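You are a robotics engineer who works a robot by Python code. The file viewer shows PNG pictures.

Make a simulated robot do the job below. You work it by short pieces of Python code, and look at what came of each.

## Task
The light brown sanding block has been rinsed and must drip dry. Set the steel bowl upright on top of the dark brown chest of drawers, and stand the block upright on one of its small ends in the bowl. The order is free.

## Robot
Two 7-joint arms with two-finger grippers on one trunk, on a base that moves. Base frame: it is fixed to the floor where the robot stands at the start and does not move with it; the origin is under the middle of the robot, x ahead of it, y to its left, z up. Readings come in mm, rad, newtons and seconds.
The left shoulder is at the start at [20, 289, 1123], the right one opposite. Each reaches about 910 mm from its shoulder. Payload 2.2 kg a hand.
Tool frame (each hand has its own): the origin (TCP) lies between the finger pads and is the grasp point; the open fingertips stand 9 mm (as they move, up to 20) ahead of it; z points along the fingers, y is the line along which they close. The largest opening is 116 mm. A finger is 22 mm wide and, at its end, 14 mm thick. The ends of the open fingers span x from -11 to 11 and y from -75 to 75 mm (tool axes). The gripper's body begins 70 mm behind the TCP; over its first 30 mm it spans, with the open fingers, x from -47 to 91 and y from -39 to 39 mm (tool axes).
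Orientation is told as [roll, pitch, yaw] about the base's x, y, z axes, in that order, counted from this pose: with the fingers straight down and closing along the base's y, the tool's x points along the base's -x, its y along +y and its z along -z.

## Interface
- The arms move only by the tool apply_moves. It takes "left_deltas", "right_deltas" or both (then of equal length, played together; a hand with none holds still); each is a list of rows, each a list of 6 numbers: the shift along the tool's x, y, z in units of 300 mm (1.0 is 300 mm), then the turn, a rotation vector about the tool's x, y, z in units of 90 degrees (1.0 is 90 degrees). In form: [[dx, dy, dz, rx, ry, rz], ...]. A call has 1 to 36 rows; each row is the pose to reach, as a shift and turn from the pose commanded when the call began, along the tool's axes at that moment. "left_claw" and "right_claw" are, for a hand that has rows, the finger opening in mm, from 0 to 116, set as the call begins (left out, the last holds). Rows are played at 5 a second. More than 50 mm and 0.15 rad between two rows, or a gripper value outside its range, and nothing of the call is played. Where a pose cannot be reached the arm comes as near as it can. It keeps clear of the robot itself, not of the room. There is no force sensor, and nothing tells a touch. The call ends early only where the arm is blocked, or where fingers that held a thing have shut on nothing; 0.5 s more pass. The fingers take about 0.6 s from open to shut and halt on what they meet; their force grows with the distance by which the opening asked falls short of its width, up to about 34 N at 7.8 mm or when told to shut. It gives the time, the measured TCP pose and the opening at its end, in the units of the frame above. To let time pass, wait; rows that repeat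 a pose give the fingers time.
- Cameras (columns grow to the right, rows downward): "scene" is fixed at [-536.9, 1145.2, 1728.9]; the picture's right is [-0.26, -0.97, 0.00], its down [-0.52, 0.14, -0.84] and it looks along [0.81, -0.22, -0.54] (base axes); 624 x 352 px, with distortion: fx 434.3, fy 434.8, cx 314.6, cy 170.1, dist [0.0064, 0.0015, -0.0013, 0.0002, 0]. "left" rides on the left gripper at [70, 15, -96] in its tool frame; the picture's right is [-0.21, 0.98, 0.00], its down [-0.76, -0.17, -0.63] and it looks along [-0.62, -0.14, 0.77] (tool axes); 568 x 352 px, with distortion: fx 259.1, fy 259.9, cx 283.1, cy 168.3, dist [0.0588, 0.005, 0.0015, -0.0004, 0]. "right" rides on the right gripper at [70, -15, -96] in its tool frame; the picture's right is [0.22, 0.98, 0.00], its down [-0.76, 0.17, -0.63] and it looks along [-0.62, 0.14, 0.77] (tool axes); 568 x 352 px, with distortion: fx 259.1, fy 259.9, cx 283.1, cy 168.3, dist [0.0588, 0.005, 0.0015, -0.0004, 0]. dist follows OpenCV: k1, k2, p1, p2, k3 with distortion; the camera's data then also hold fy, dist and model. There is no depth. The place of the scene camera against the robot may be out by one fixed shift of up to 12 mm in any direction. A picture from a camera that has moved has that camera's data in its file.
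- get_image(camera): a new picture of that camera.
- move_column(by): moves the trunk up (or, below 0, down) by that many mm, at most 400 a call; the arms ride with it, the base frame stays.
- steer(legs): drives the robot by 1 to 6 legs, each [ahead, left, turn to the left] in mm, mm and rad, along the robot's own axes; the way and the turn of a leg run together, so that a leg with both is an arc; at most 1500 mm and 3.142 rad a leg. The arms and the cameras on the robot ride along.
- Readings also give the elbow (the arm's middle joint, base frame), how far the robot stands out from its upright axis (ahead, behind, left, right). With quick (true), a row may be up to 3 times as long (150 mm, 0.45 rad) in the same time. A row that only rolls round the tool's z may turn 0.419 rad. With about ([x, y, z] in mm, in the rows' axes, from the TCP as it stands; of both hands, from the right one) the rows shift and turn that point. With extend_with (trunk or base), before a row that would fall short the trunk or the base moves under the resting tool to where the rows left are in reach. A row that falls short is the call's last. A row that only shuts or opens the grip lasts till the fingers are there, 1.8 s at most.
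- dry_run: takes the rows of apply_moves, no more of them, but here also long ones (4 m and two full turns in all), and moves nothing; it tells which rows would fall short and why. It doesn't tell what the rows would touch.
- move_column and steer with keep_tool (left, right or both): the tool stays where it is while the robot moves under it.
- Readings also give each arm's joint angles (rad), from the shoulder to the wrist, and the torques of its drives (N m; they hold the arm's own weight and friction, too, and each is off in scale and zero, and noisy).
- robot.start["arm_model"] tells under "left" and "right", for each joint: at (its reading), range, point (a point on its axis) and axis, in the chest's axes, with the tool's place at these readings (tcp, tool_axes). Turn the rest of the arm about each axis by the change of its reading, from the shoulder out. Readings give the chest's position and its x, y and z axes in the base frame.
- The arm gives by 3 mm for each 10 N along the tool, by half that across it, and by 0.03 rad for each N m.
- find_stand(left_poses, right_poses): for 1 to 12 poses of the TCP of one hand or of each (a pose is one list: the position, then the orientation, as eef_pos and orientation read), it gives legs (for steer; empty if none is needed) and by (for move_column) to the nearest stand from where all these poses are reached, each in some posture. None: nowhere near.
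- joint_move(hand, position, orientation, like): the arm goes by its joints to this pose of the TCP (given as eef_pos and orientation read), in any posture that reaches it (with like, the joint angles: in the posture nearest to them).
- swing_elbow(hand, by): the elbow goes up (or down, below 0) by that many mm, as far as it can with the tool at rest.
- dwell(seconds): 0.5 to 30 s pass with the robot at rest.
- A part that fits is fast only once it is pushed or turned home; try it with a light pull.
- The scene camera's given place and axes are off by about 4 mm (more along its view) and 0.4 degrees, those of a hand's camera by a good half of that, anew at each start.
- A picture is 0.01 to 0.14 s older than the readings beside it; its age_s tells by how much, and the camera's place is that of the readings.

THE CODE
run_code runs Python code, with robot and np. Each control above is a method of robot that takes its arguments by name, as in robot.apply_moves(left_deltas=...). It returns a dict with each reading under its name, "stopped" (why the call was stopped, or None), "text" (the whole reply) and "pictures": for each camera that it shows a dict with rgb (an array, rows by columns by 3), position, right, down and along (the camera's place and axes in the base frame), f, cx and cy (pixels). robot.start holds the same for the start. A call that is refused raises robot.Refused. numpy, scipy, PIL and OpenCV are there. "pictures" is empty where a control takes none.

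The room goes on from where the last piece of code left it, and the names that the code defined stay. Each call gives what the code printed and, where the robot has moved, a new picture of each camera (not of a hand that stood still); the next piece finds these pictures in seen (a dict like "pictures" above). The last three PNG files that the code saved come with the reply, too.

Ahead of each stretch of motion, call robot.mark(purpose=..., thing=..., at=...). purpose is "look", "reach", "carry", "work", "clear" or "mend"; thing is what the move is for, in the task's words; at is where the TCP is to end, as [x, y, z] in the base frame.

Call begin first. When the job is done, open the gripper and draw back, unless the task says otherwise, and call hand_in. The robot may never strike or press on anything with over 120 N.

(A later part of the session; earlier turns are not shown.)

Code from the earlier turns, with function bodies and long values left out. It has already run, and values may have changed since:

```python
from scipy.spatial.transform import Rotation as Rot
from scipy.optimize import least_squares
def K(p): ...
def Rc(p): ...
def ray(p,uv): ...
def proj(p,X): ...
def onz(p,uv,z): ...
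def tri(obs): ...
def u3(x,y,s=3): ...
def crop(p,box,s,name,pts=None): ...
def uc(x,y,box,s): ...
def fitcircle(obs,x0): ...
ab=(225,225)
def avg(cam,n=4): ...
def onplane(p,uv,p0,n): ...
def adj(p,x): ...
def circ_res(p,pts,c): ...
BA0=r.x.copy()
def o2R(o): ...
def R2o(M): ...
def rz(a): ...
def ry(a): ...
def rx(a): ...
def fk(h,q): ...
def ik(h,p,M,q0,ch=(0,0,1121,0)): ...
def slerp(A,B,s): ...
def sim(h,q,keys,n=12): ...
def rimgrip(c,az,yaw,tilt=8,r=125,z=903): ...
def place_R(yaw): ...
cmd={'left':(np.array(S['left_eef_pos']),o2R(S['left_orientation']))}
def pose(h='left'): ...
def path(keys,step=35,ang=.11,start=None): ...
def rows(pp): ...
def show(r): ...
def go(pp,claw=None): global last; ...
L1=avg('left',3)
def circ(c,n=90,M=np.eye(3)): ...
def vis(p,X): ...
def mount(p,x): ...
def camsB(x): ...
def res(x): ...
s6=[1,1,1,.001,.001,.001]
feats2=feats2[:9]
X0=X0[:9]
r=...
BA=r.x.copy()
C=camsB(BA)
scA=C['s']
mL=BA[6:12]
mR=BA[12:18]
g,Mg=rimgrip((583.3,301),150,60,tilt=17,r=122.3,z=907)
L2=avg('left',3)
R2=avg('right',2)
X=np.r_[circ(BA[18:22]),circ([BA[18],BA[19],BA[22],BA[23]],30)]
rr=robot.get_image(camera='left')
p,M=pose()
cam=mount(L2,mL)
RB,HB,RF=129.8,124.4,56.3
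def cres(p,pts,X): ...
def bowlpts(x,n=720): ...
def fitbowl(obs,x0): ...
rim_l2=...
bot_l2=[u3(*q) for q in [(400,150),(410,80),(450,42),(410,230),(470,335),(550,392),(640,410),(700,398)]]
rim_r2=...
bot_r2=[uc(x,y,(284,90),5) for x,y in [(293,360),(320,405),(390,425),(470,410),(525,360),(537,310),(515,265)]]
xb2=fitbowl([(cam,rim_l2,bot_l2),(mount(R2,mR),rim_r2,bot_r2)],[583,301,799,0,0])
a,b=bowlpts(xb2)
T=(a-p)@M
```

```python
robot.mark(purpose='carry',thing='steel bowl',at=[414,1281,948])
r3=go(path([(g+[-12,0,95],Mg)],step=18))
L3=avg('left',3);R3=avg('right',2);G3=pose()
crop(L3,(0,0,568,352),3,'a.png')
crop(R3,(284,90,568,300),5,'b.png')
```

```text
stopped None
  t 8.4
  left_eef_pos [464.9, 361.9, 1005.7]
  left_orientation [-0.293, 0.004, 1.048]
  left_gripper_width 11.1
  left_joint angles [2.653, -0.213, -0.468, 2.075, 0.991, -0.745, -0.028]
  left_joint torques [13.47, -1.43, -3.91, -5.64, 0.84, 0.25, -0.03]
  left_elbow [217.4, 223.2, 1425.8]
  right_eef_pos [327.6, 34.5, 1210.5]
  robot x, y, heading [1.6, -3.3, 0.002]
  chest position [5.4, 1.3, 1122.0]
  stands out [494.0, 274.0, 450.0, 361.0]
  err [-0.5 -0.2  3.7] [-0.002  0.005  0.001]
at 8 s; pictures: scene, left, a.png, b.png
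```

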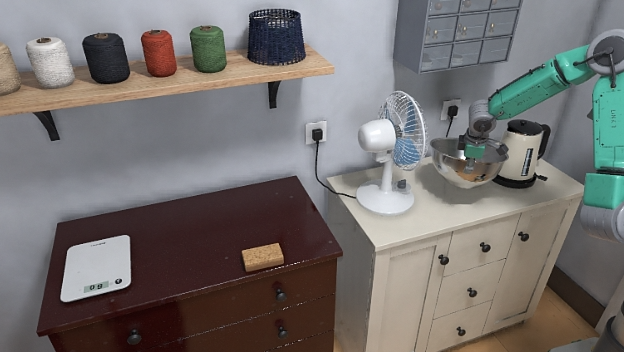

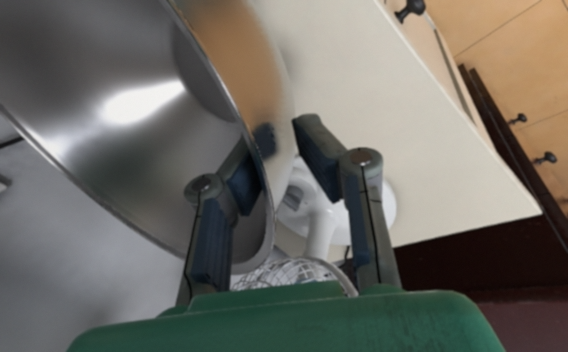

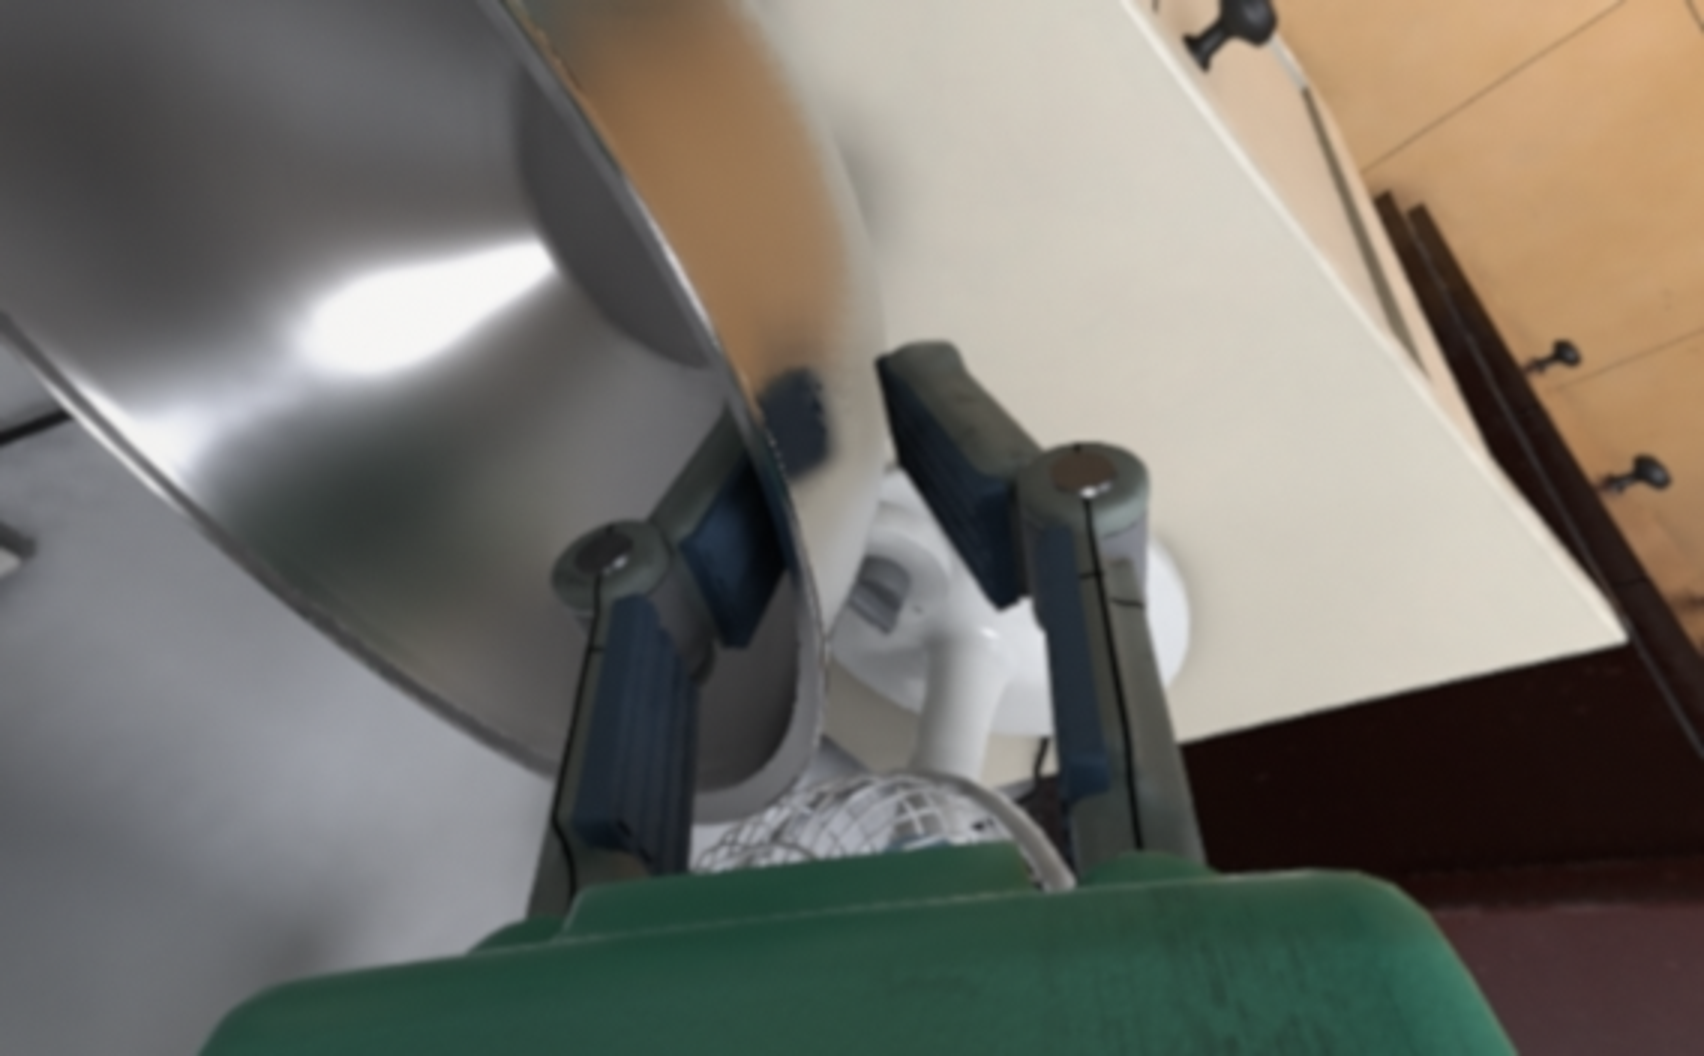

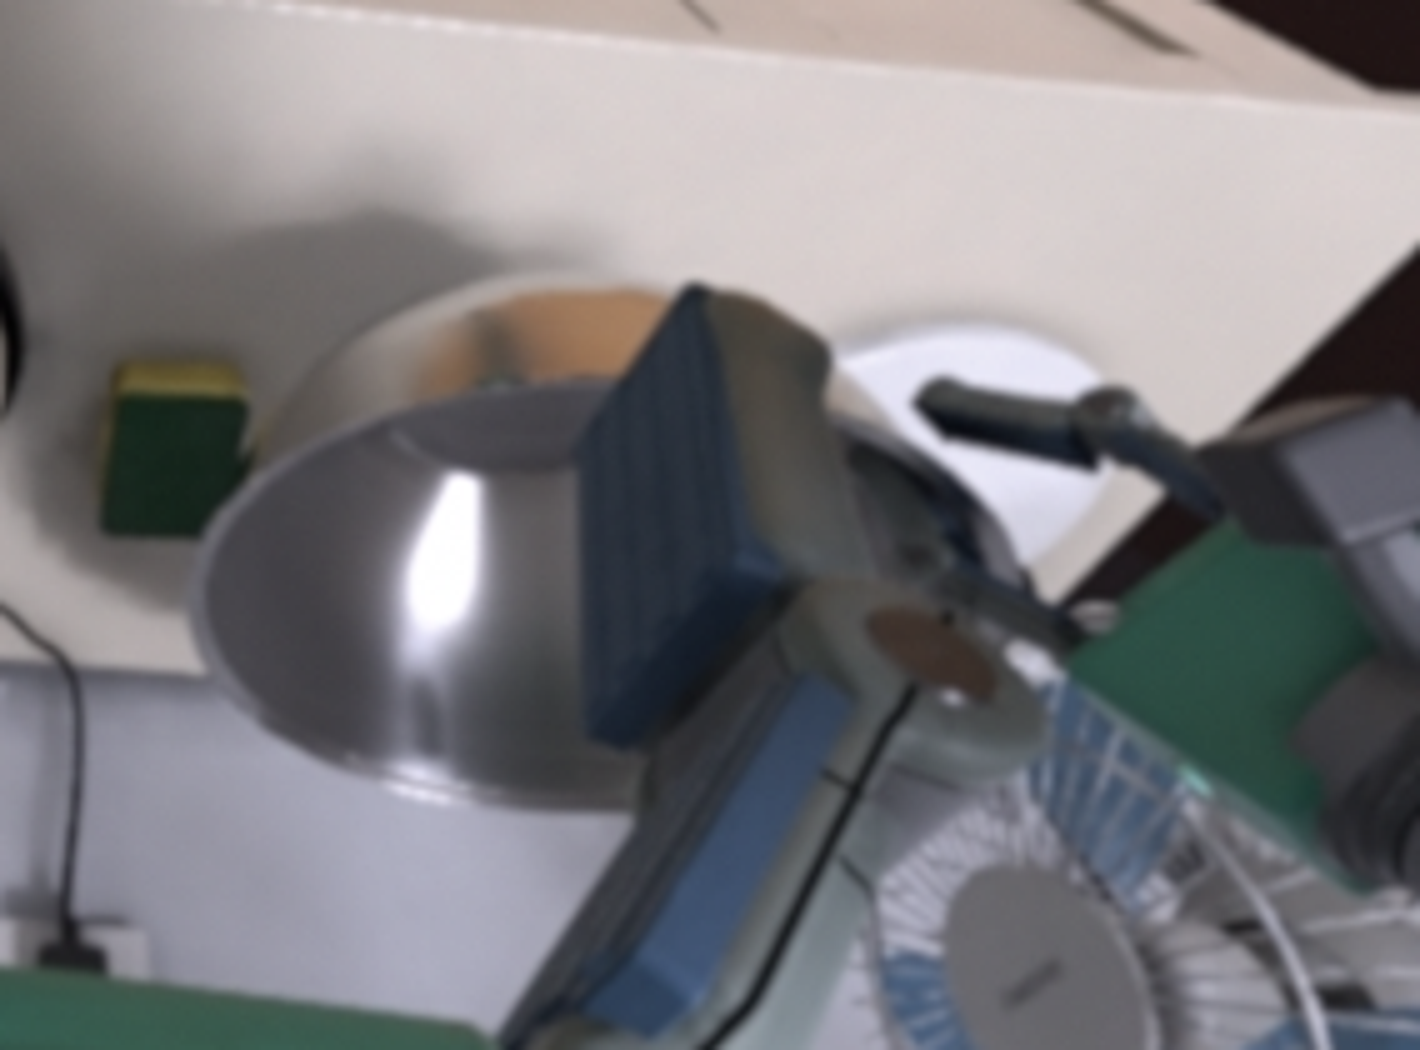

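```python
rim_l3=[u3(*q) for q in [(516,5),(590,115),(660,232),(730,365),(787,490),(818,600),(825,700),(805,775),(750,818),(520,764),(350,650),(180,510),(20,352)]]
bot_l3=[u3(*q) for q in [(520,80),(516,150),(535,220),(580,290),(640,342),(700,366)]]
rim_r3=[uc(x,y,(284,90),5) for x,y in [(187,600),(210,520),(280,452),(380,408),(480,387),(580,380),(215,675),(300,752),(420,800),(560,816)]]
bot_r3=[uc(x,y,(284,90),5) for x,y in [(395,435),(440,464),(500,472),(560,463)]]
xb3=fitbowl([(mount(L3,mL),rim_l3,bot_l3),(mount(R3,mR),rim_r3,bot_r3)],[555,310,875,.1,.15])
fitbowl([(mount(L3,mL),rim_l3,bot_l3)],xb3)
p,M=pose();a,b=bowlpts(xb3);T=(a-p)@M;print('rim nearest in tool',T[np.argmin(np.linalg.norm(T,axis=1))],'lowest',b[:,2].min(),'rim x max',a[:,0].max())
print('creep',np.abs(r3['pictures']['left']['rgb'].astype(float)-L3['rgb']).mean() if r3['pictures'] else None,np.abs(seen['left']['rgb'].astype(float)-L3['rgb']).mean())
a,b=bowlpts(xb3,60)
crop(seen['scene'],(400,100,540,220),8,'a.png',vis(scA,np.r_[a,b]))
zc=838
print('chest',[onz(scA,u3(*q),zc).round() for q in [(173,668),(888,526),(1028,755),(110,996)]])
print('scale',[onz(scA,u3(*q),zc+15).round() for q in [(202,738),(390,702),(392,860),(180,908)]])
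print('block top',[onz(scA,uc(*q,ab,14),zc+28).round(1) for q in [(234,360),(750,248),(815,430),(287,562)]])
for z in(980,1020,1060,1100): print(z,onz(C['l'],u3(868,407),z).round(),onz(mount(L3,mL),u3(1065,875),z).round(),onz(mount(L3,mL),u3(960,775),z).round())
```

```text
bowl floor centre [550.9 305.5 876.6] tilt deg [7.8 9.3] rms 1.28
bowl floor centre [552.4 305.8 875.9] tilt deg [7.5 9.2] rms 1.29
rim nearest in tool [  0.759  -7.505 -18.277] lowest 864.7465929672469 rim x max 699.0685275494963
creep None 5.521877000640205
chest [array([ 727., 1653.,  838.]), array([799., 848., 838.]), array([360., 808., 838.]), array([ 289., 1612.,  838.])]
scale [array([ 581., 1594.,  853.]), array([ 589., 1420.,  853.]), array([ 365., 1401.,  853.]), array([ 356., 1570.,  853.])]
block top [array([ 412.6, 1099.3,  866. ]), array([418.2, 989.8, 866. ]), array([361.1, 987.7, 866. ]), array([ 352.1, 1096.5,  866. ])]
980 [522. 507. 980.] [531. 518. 980.] [531. 465. 980.]
1020 [ 498.  512. 1020.] [ 483.  448. 1020.] [ 482.  414. 1020.]
1060 [ 473.  516. 1060.] [ 434.  379. 1060.] [ 434.  363. 1060.]
1100 [ 449.  521. 1100.] [ 385.  309. 1100.] [ 385.  311. 1100.]
at 8 s; pictures: a.png
```

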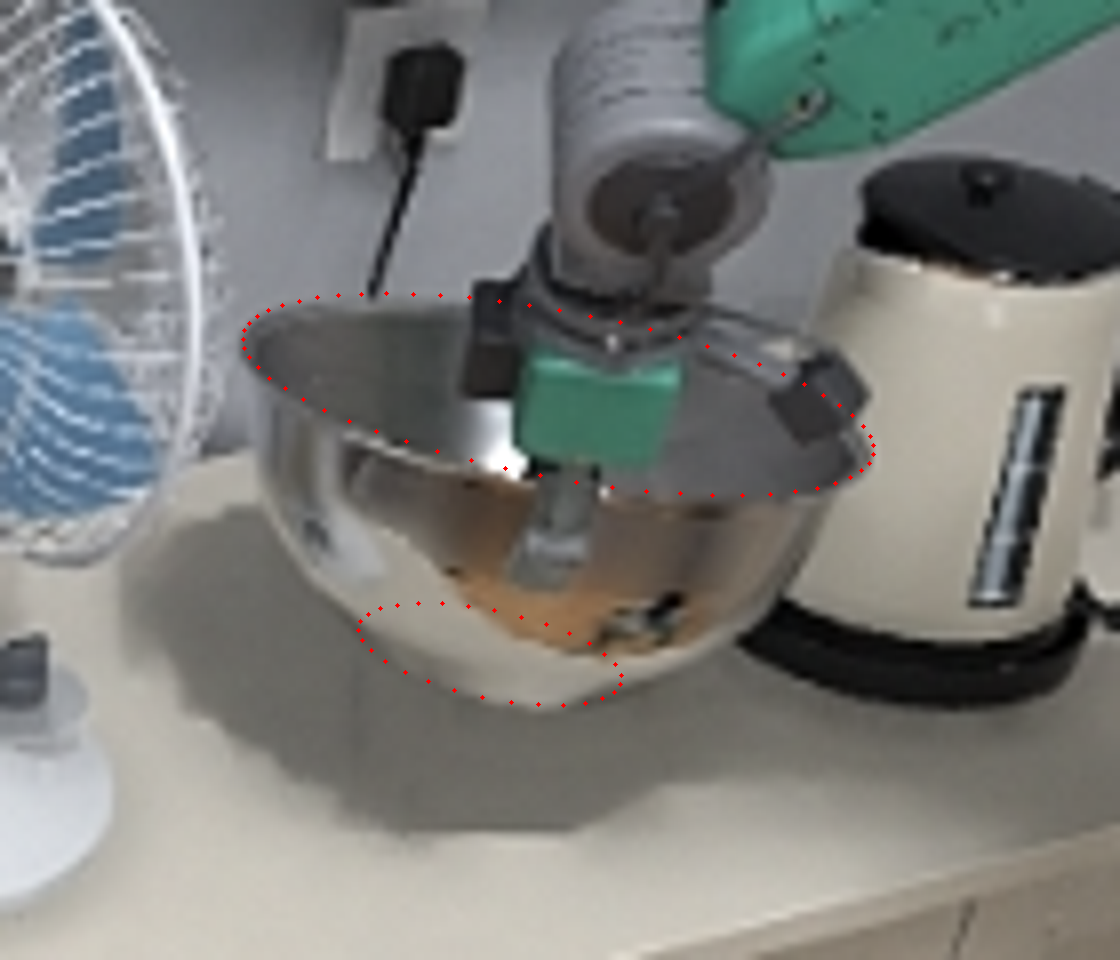

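```python
Bl=Rot.from_rotvec([xb3[3],xb3[4],0]).as_matrix()
Mc=Bl.T@Mg
p,M=pose();off=Bl.T@(xb3[:3]-p);print('floor centre from TCP when level',off)
pc=np.array([310,395,1022.])
pp=path([((400,368,1018),slerp(Mg,Mc,.45)),(pc,Mc)],step=22,ang=.05)
d=robot.dry_run(left_deltas=rows(pp))['text'];print(len(pp),d)
if 'every row' in d:
    r4=go(pp)
```

```text
floor centre from TCP when level [ 105.077  -72.38  -104.751]
9 left hand would fall short: row 9 (row 9: joint 1, 4 at its end (1 is at the shoulder); short by 5.0 mm and 0.0 rad; the last pose is in reach with the trunk moved by -50.0 mm; with extend_with the robot looks for a place from which the rows are in reach)
at 8 s; pictures: scene
```

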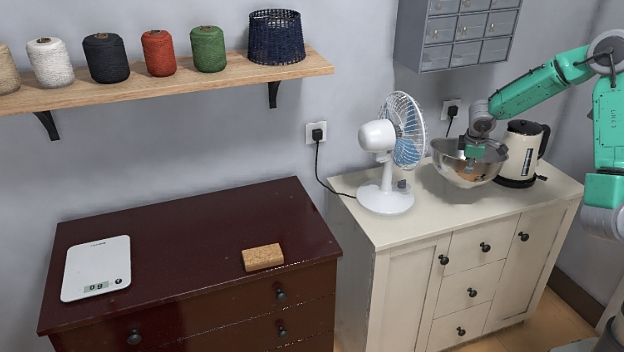

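```python
pc=np.array([330,410,1020.])
pp=path([((405,370,1017),slerp(Mg,Mc,.45)),(pc,Mc)],step=22,ang=.05)
d=robot.dry_run(left_deltas=rows(pp))['text'];print(len(pp),d)
if 'every row' in d:
    r4=go(pp)
    R4=avg('right',2);crop(R4,(0,0,568,352),2,'b.png')
```

```text
8 every row is in reach
stopped None
  t 10.4
  left_eef_pos [328.7, 408.2, 1020.9]
  left_orientation [-0.502, 0.036, 1.045]
  left_gripper_width 11.1
  left_joint angles [2.89, -0.075, -0.75, 2.459, 1.157, -0.789, -0.614]
  left_joint torques [8.16, -4.02, -0.72, -4.6, 1.15, -0.29, -0.01]
  left_elbow [134.0, 287.0, 1474.2]
  right_eef_pos [327.5, 34.6, 1210.8]
  robot x, y, heading [1.6, -3.3, 0.002]
  chest position [4.4, 3.7, 1122.6]
  stands out [378.0, 274.0, 516.0, 361.0]
  err [-1.3 -1.8  0.9] [0.002 0.003 0.001]
at 10 s; pictures: scene, left, b.png
```

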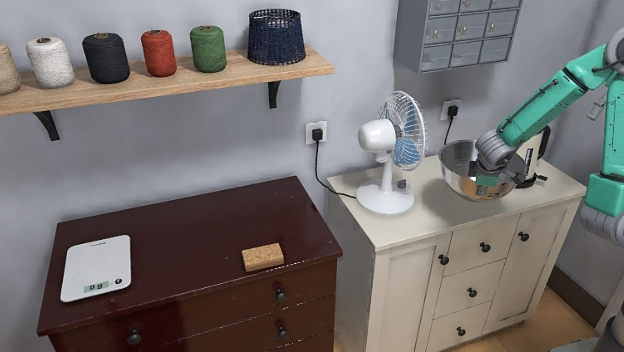

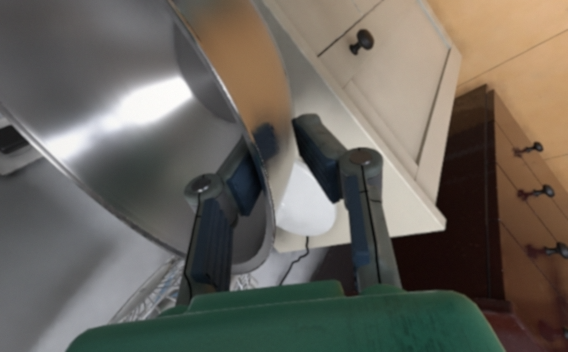

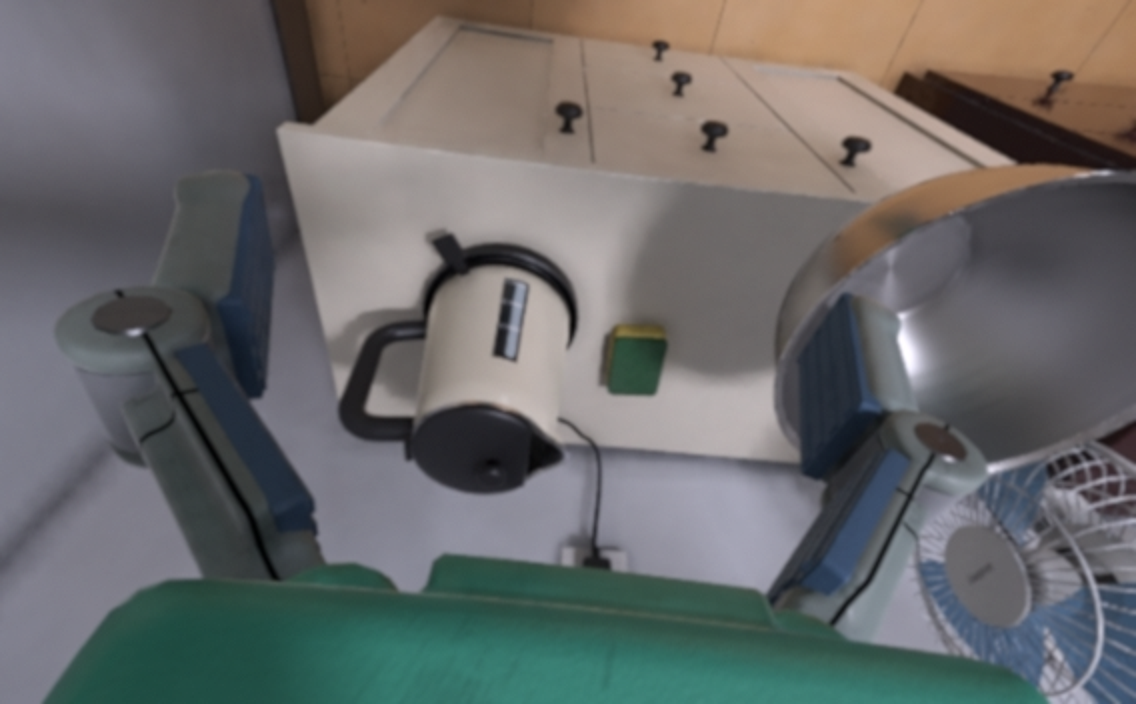

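```python
def ring(x):
    a=np.linspace(0,2*np.pi,720,endpoint=False)
    return x[:3]+np.c_[x[3]*np.cos(a),0*a,x[3]*np.sin(a)]@(rz(x[4])@rx(x[5])).T
ob=[(scA,[uc(*q,(400,100),8) for q in[(105,10),(165,130),(195,270),(192,400),(150,510),(70,562)]]+[u3(1200,273),u3(1170,283)]),(C['l'],[u3(*q) for q in[(868,412),(856,490),(868,610),(898,750),(914,835)]]),(C['r'],[u3(*q) for q in[(1460,650),(1530,636),(1620,658),(1700,704)]])]
r=least_squares(lambda x:np.concatenate([cres(p,q,ring(x)) for p,q in ob]),[625,500,1060,125,0,0]);print(r.x,r.fun.round(1));F=ring(r.x);print(F[np.argmin(F[:,0])],F[:,2].max())
for legs in([(-110,70),(0,480)],[(-120,70),(0,480)],[(-100,50),(-10,500)]):
    c=np.array([435,337.]);dm=1e9
    for l in legs:
        for s in np.linspace(0,1,50): dm=min(dm,np.linalg.norm(F[:,:2]-(c+s*np.array(l)),axis=1).min()-130)
        c=c+l
    print(legs,round(dm))
```

```text
[ 631.391  520.102 1063.996  133.863    6.105    1.062] [ 0.6  0.5  0.2 -0.1  0.1  0.6 -0.1 -0.3 -0.9 -0.1 -0.   0.9 -1.2 -0.4  0.2 -0.2 -0.2]
[ 498.287  505.865 1063.996] 1197.8360264217736
[(-110, 70), (0, 480)] 43
[(-120, 70), (0, 480)] 48
[(-100, 50), (-10, 500)] 36
at 10 s; pictures: none, as the robot has not moved
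```

```python
r5=robot.steer(legs=[[-115,70,0],[0,480,0]]);last=r5;show(r5);print(r5['text'][:300])
```

```text
stopped None
  t 14.3
  left_eef_pos [207.0, 952.7, 1023.4]
  left_orientation [-0.501, 0.034, 1.055]
  left_gripper_width 11.1
  left_joint angles [2.896, -0.08, -0.745, 2.466, 1.164, -0.787, -0.614]
  left_joint torques [7.67, -3.31, -1.87, -4.85, 0.89, -0.39, -0.1]
  left_elbow [9.4, 830.0, 1472.1]
  right_eef_pos [209.0, 578.7, 1210.2]
  robot x, y, heading [-117.9, 542.3, 0.014]
  chest position [-114.4, 547.7, 1122.3]
  stands out [378.0, 308.0, 513.0, 363.0]
t: 14.3
left_eef_pos: [207.0, 952.7, 1023.4]
left_orientation: [-0.501, 0.034, 1.055]
left_gripper_width: 11.1
left_joint angles: [2.896, -0.08, -0.745, 2.466, 1.164, -0.787, -0.614]
left_joint torques: [7.67, -3.31, -1.87, -4.85, 0.89, -0.39, -0.1]
left_elbow: [9.4, 830.0, 1472.1]
right_eef_pos: [2
at 14 s; pictures: scene, right, left
```

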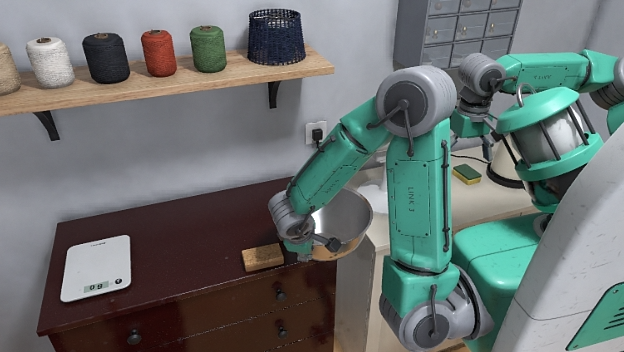

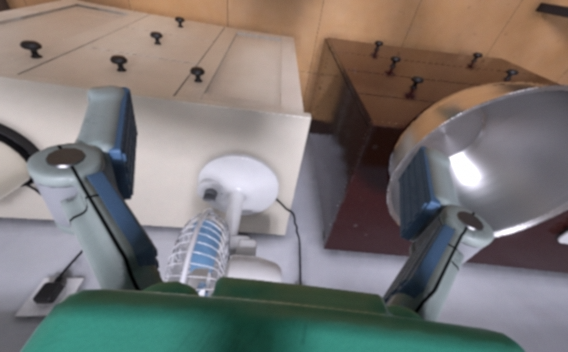

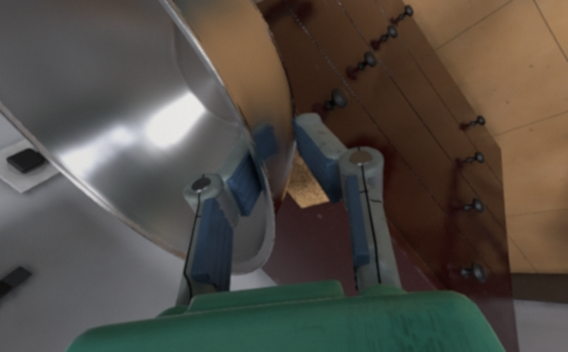

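```python
L5=avg('left',3);R5=avg('right',3);s5=avg('scene',2)
b0=r4['robot x, y, heading'];b1=r5['robot x, y, heading'];D=rz(np.degrees(b1[2]-b0[2]))
cmd['left']=(D@(cmd['left'][0]-[b0[0],b0[1],0])+[b1[0],b1[1],0],D@cmd['left'][1]);print(cmd['left'][0],R2o(cmd['left'][1]))
chest=np.array([onz(scA,u3(*q),zc) for q in [(173,668),(888,526),(1028,755),(110,996)]])
blk=np.array([onz(scA,uc(*q,ab,14),zc+28) for q in [(234,360),(750,248),(815,430),(287,562)]])
spots=np.array([onz(scA,u3(*q),zc) for q in[(679,774),(991,726),(337,902)]])
X=np.r_[chest,blk,spots,BA[36:].reshape(-1,3)]
crop(L5,(0,0,568,352),3,'a.png',vis(mount(L5,mL),X))
crop(R5,(0,0,568,352),3,'b.png',vis(mount(R5,mR),X))
```

```text
[ 205.517  959.511 1020.   ] [-0.505  0.036  1.055]
at 14 s; pictures: a.png, b.png
```

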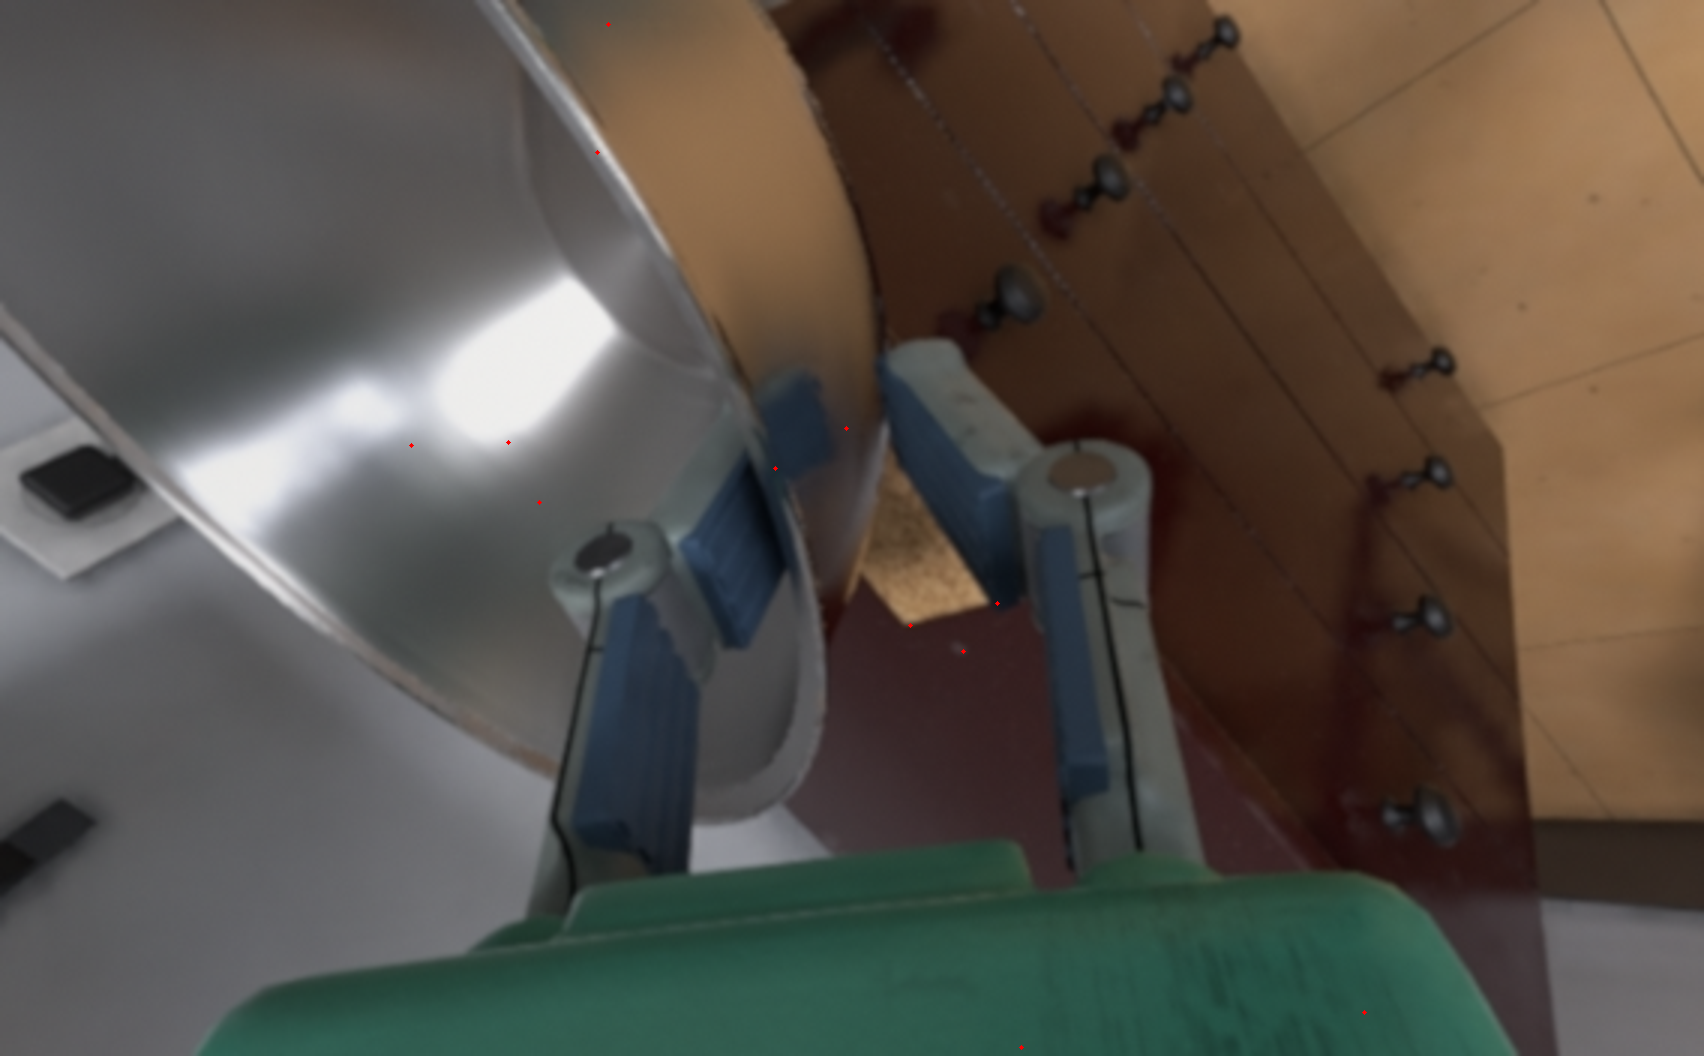

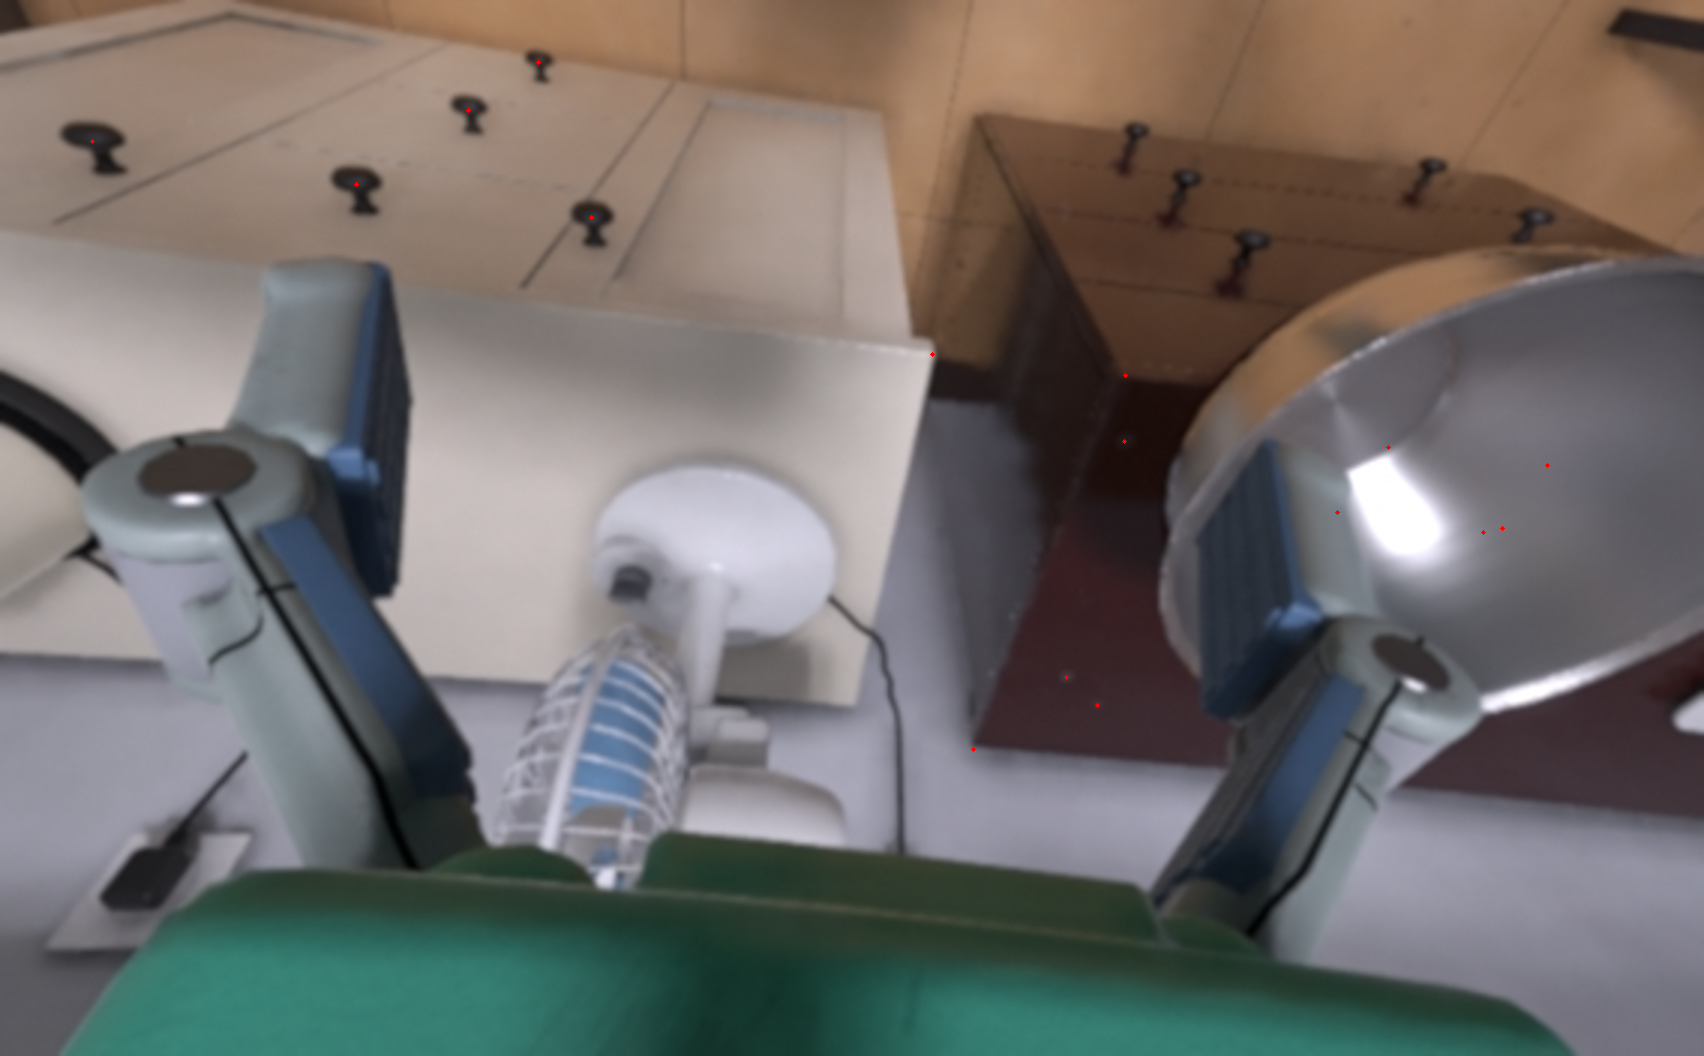

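```python
Mc=cmd['left'][1];offD=D@off
tgt=np.array([505,1225,840.5])-offD;print(tgt)
pp=path([((320,1160,1015),Mc),(tgt+[-8,-14,45],Mc),(tgt+[0,0,17],Mc)],step=28)
d=robot.dry_run(left_deltas=rows(pp))['text'];print(len(pp),d)
if 'every row' in d:
    robot.mark(purpose='carry',thing='steel bowl',at=[float(v) for v in tgt])
    r6=go(pp)
    L6=avg('left',3);R6=avg('right',3);s6_=avg('scene',2)
    crop(L6,(0,0,568,352),3,'a.png',np.r_[vis(mount(L6,mL),X),rim_l3,bot_l3])
    crop(R6,(340,90,568,290),6,'b.png',vis(mount(R6,mR),X))
```

```text
[ 399.062 1296.114  945.251]
17 every row is in reach
stopped None
  t 18.8
  left_eef_pos [401.0, 1292.3, 965.6]
  left_orientation [-0.506, 0.037, 1.057]
  left_gripper_width 11.1
  left_joint angles [2.112, 0.6, -0.817, 0.918, 1.007, -1.285, -0.215]
  left_joint torques [15.49, -8.51, -2.35, -6.78, 1.72, 0.06, 0.0]
  left_elbow [152.6, 1062.5, 1253.1]
  right_eef_pos [208.8, 583.7, 1210.1]
  robot x, y, heading [-119.0, 544.0, 0.01]
  chest position [-113.4, 549.8, 1122.7]
  stands out [554.0, 308.0, 852.0, 359.0]
  err [ 1.9 -3.8  3.3] [-0.001 -0.     0.002]
at 19 s; pictures: scene, right, left, a.png, b.png
```

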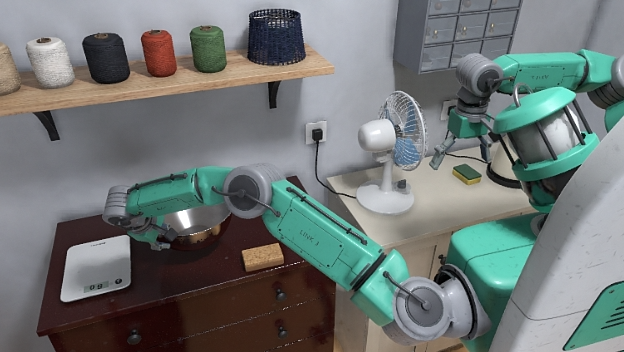

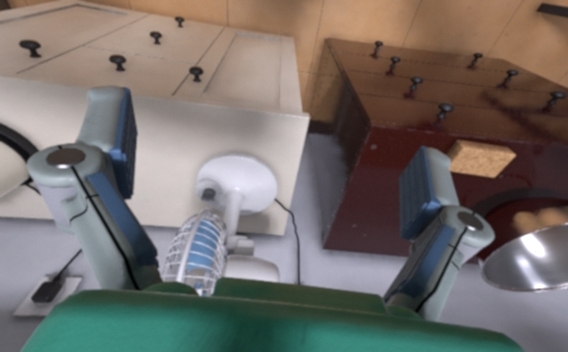

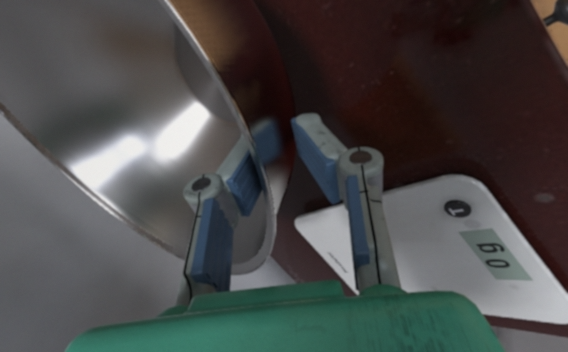

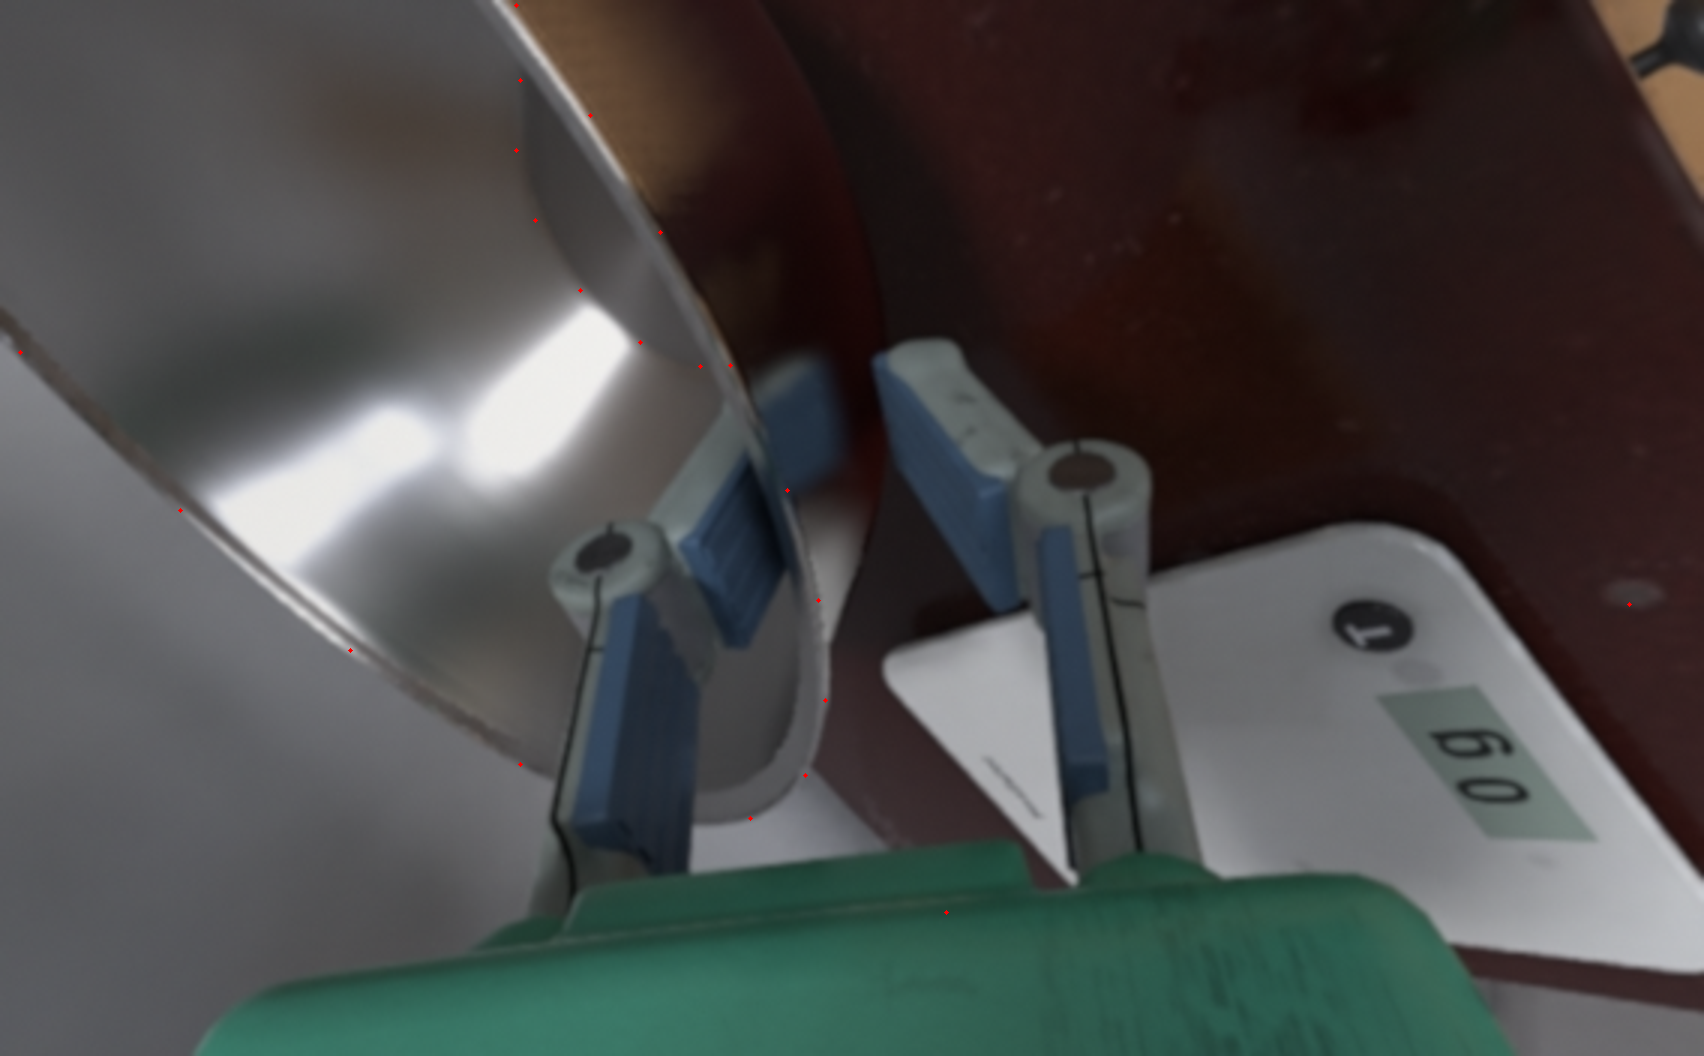

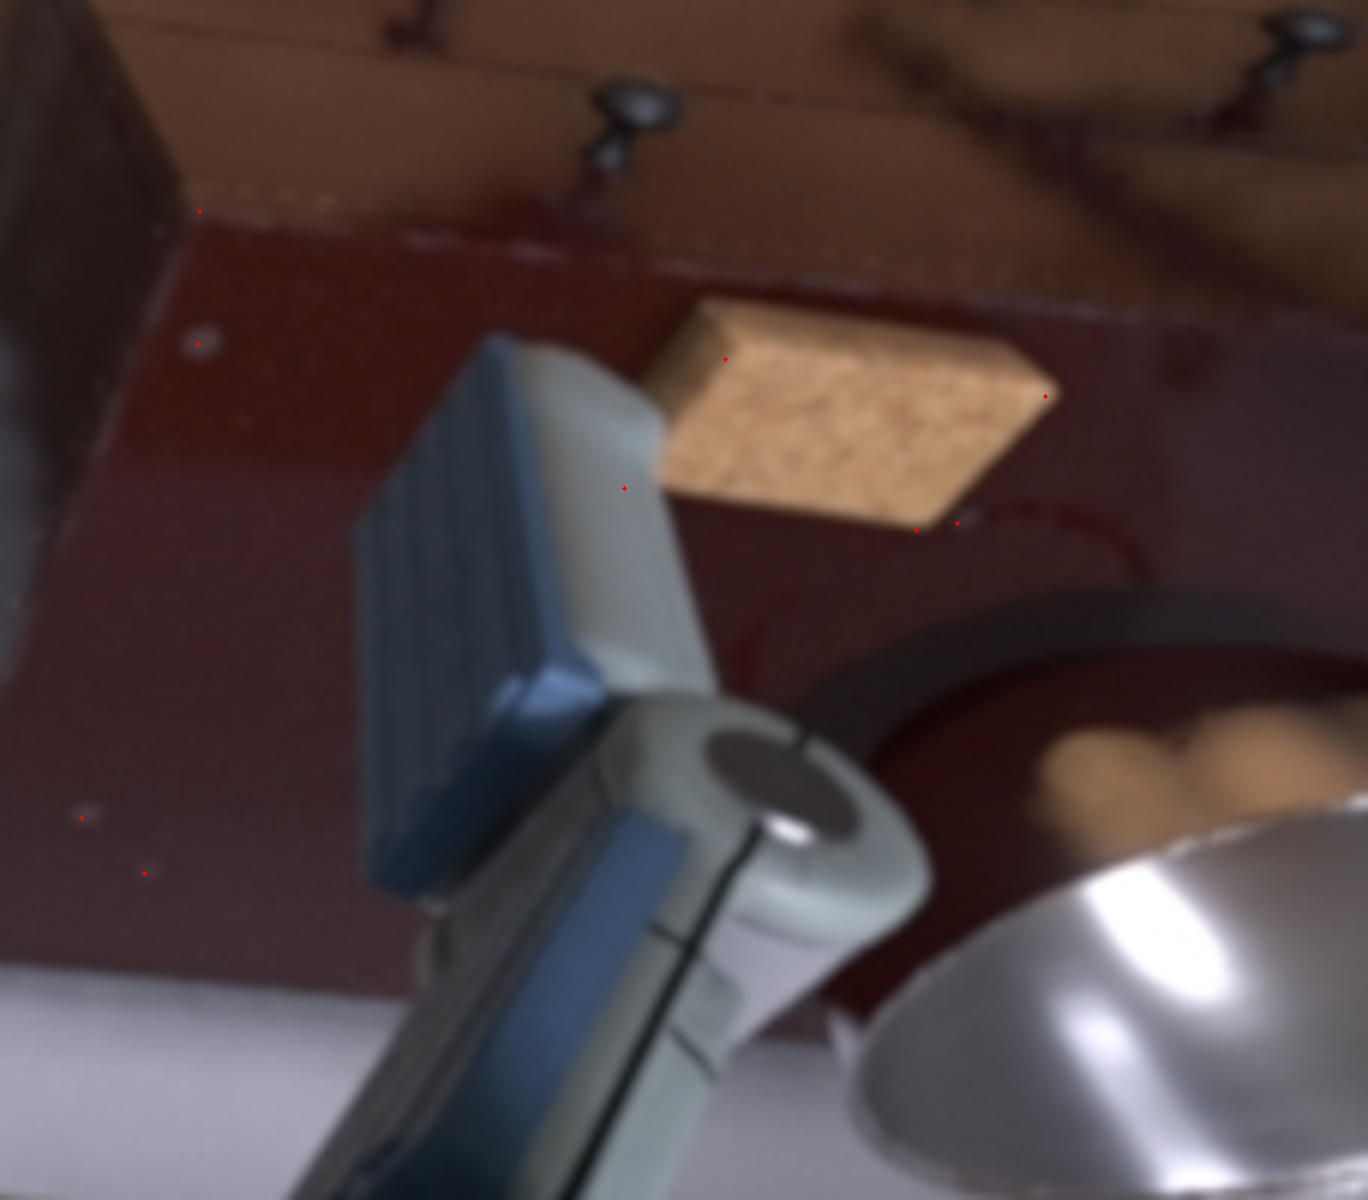

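```python
cmd['left']=(cmd['left'][0]+[1.9,-3.8,3.3],cmd['left'][1])
r7=go(path([(cmd['left'][0]+[0,0,-21],Mc)],step=7))
L7=avg('left',3)
crop(L7,(0,0,568,352),3,'a.png',np.r_[vis(mount(L7,mL),X),rim_l3,bot_l3])
```

```text
stopped None
  t 20.0
  left_eef_pos [400.5, 1291.8, 943.6]
  left_orientation [-0.509, 0.038, 1.056]
  left_gripper_width 10.8
  left_joint angles [2.084, 0.614, -0.787, 0.927, 1.014, -1.255, -0.237]
  left_joint torques [15.75, -8.04, -2.12, -6.43, 1.53, 0.03, -0.04]
  left_elbow [156.4, 1068.1, 1248.0]
  right_eef_pos [208.7, 584.0, 1210.0]
  robot x, y, heading [-119.0, 544.0, 0.01]
  chest position [-113.5, 549.9, 1122.7]
  stands out [554.0, 308.0, 852.0, 359.0]
  err [-0.5 -0.5 -1. ] [-0.003 -0.002  0.001]
at 20 s; pictures: scene, left, a.png
```

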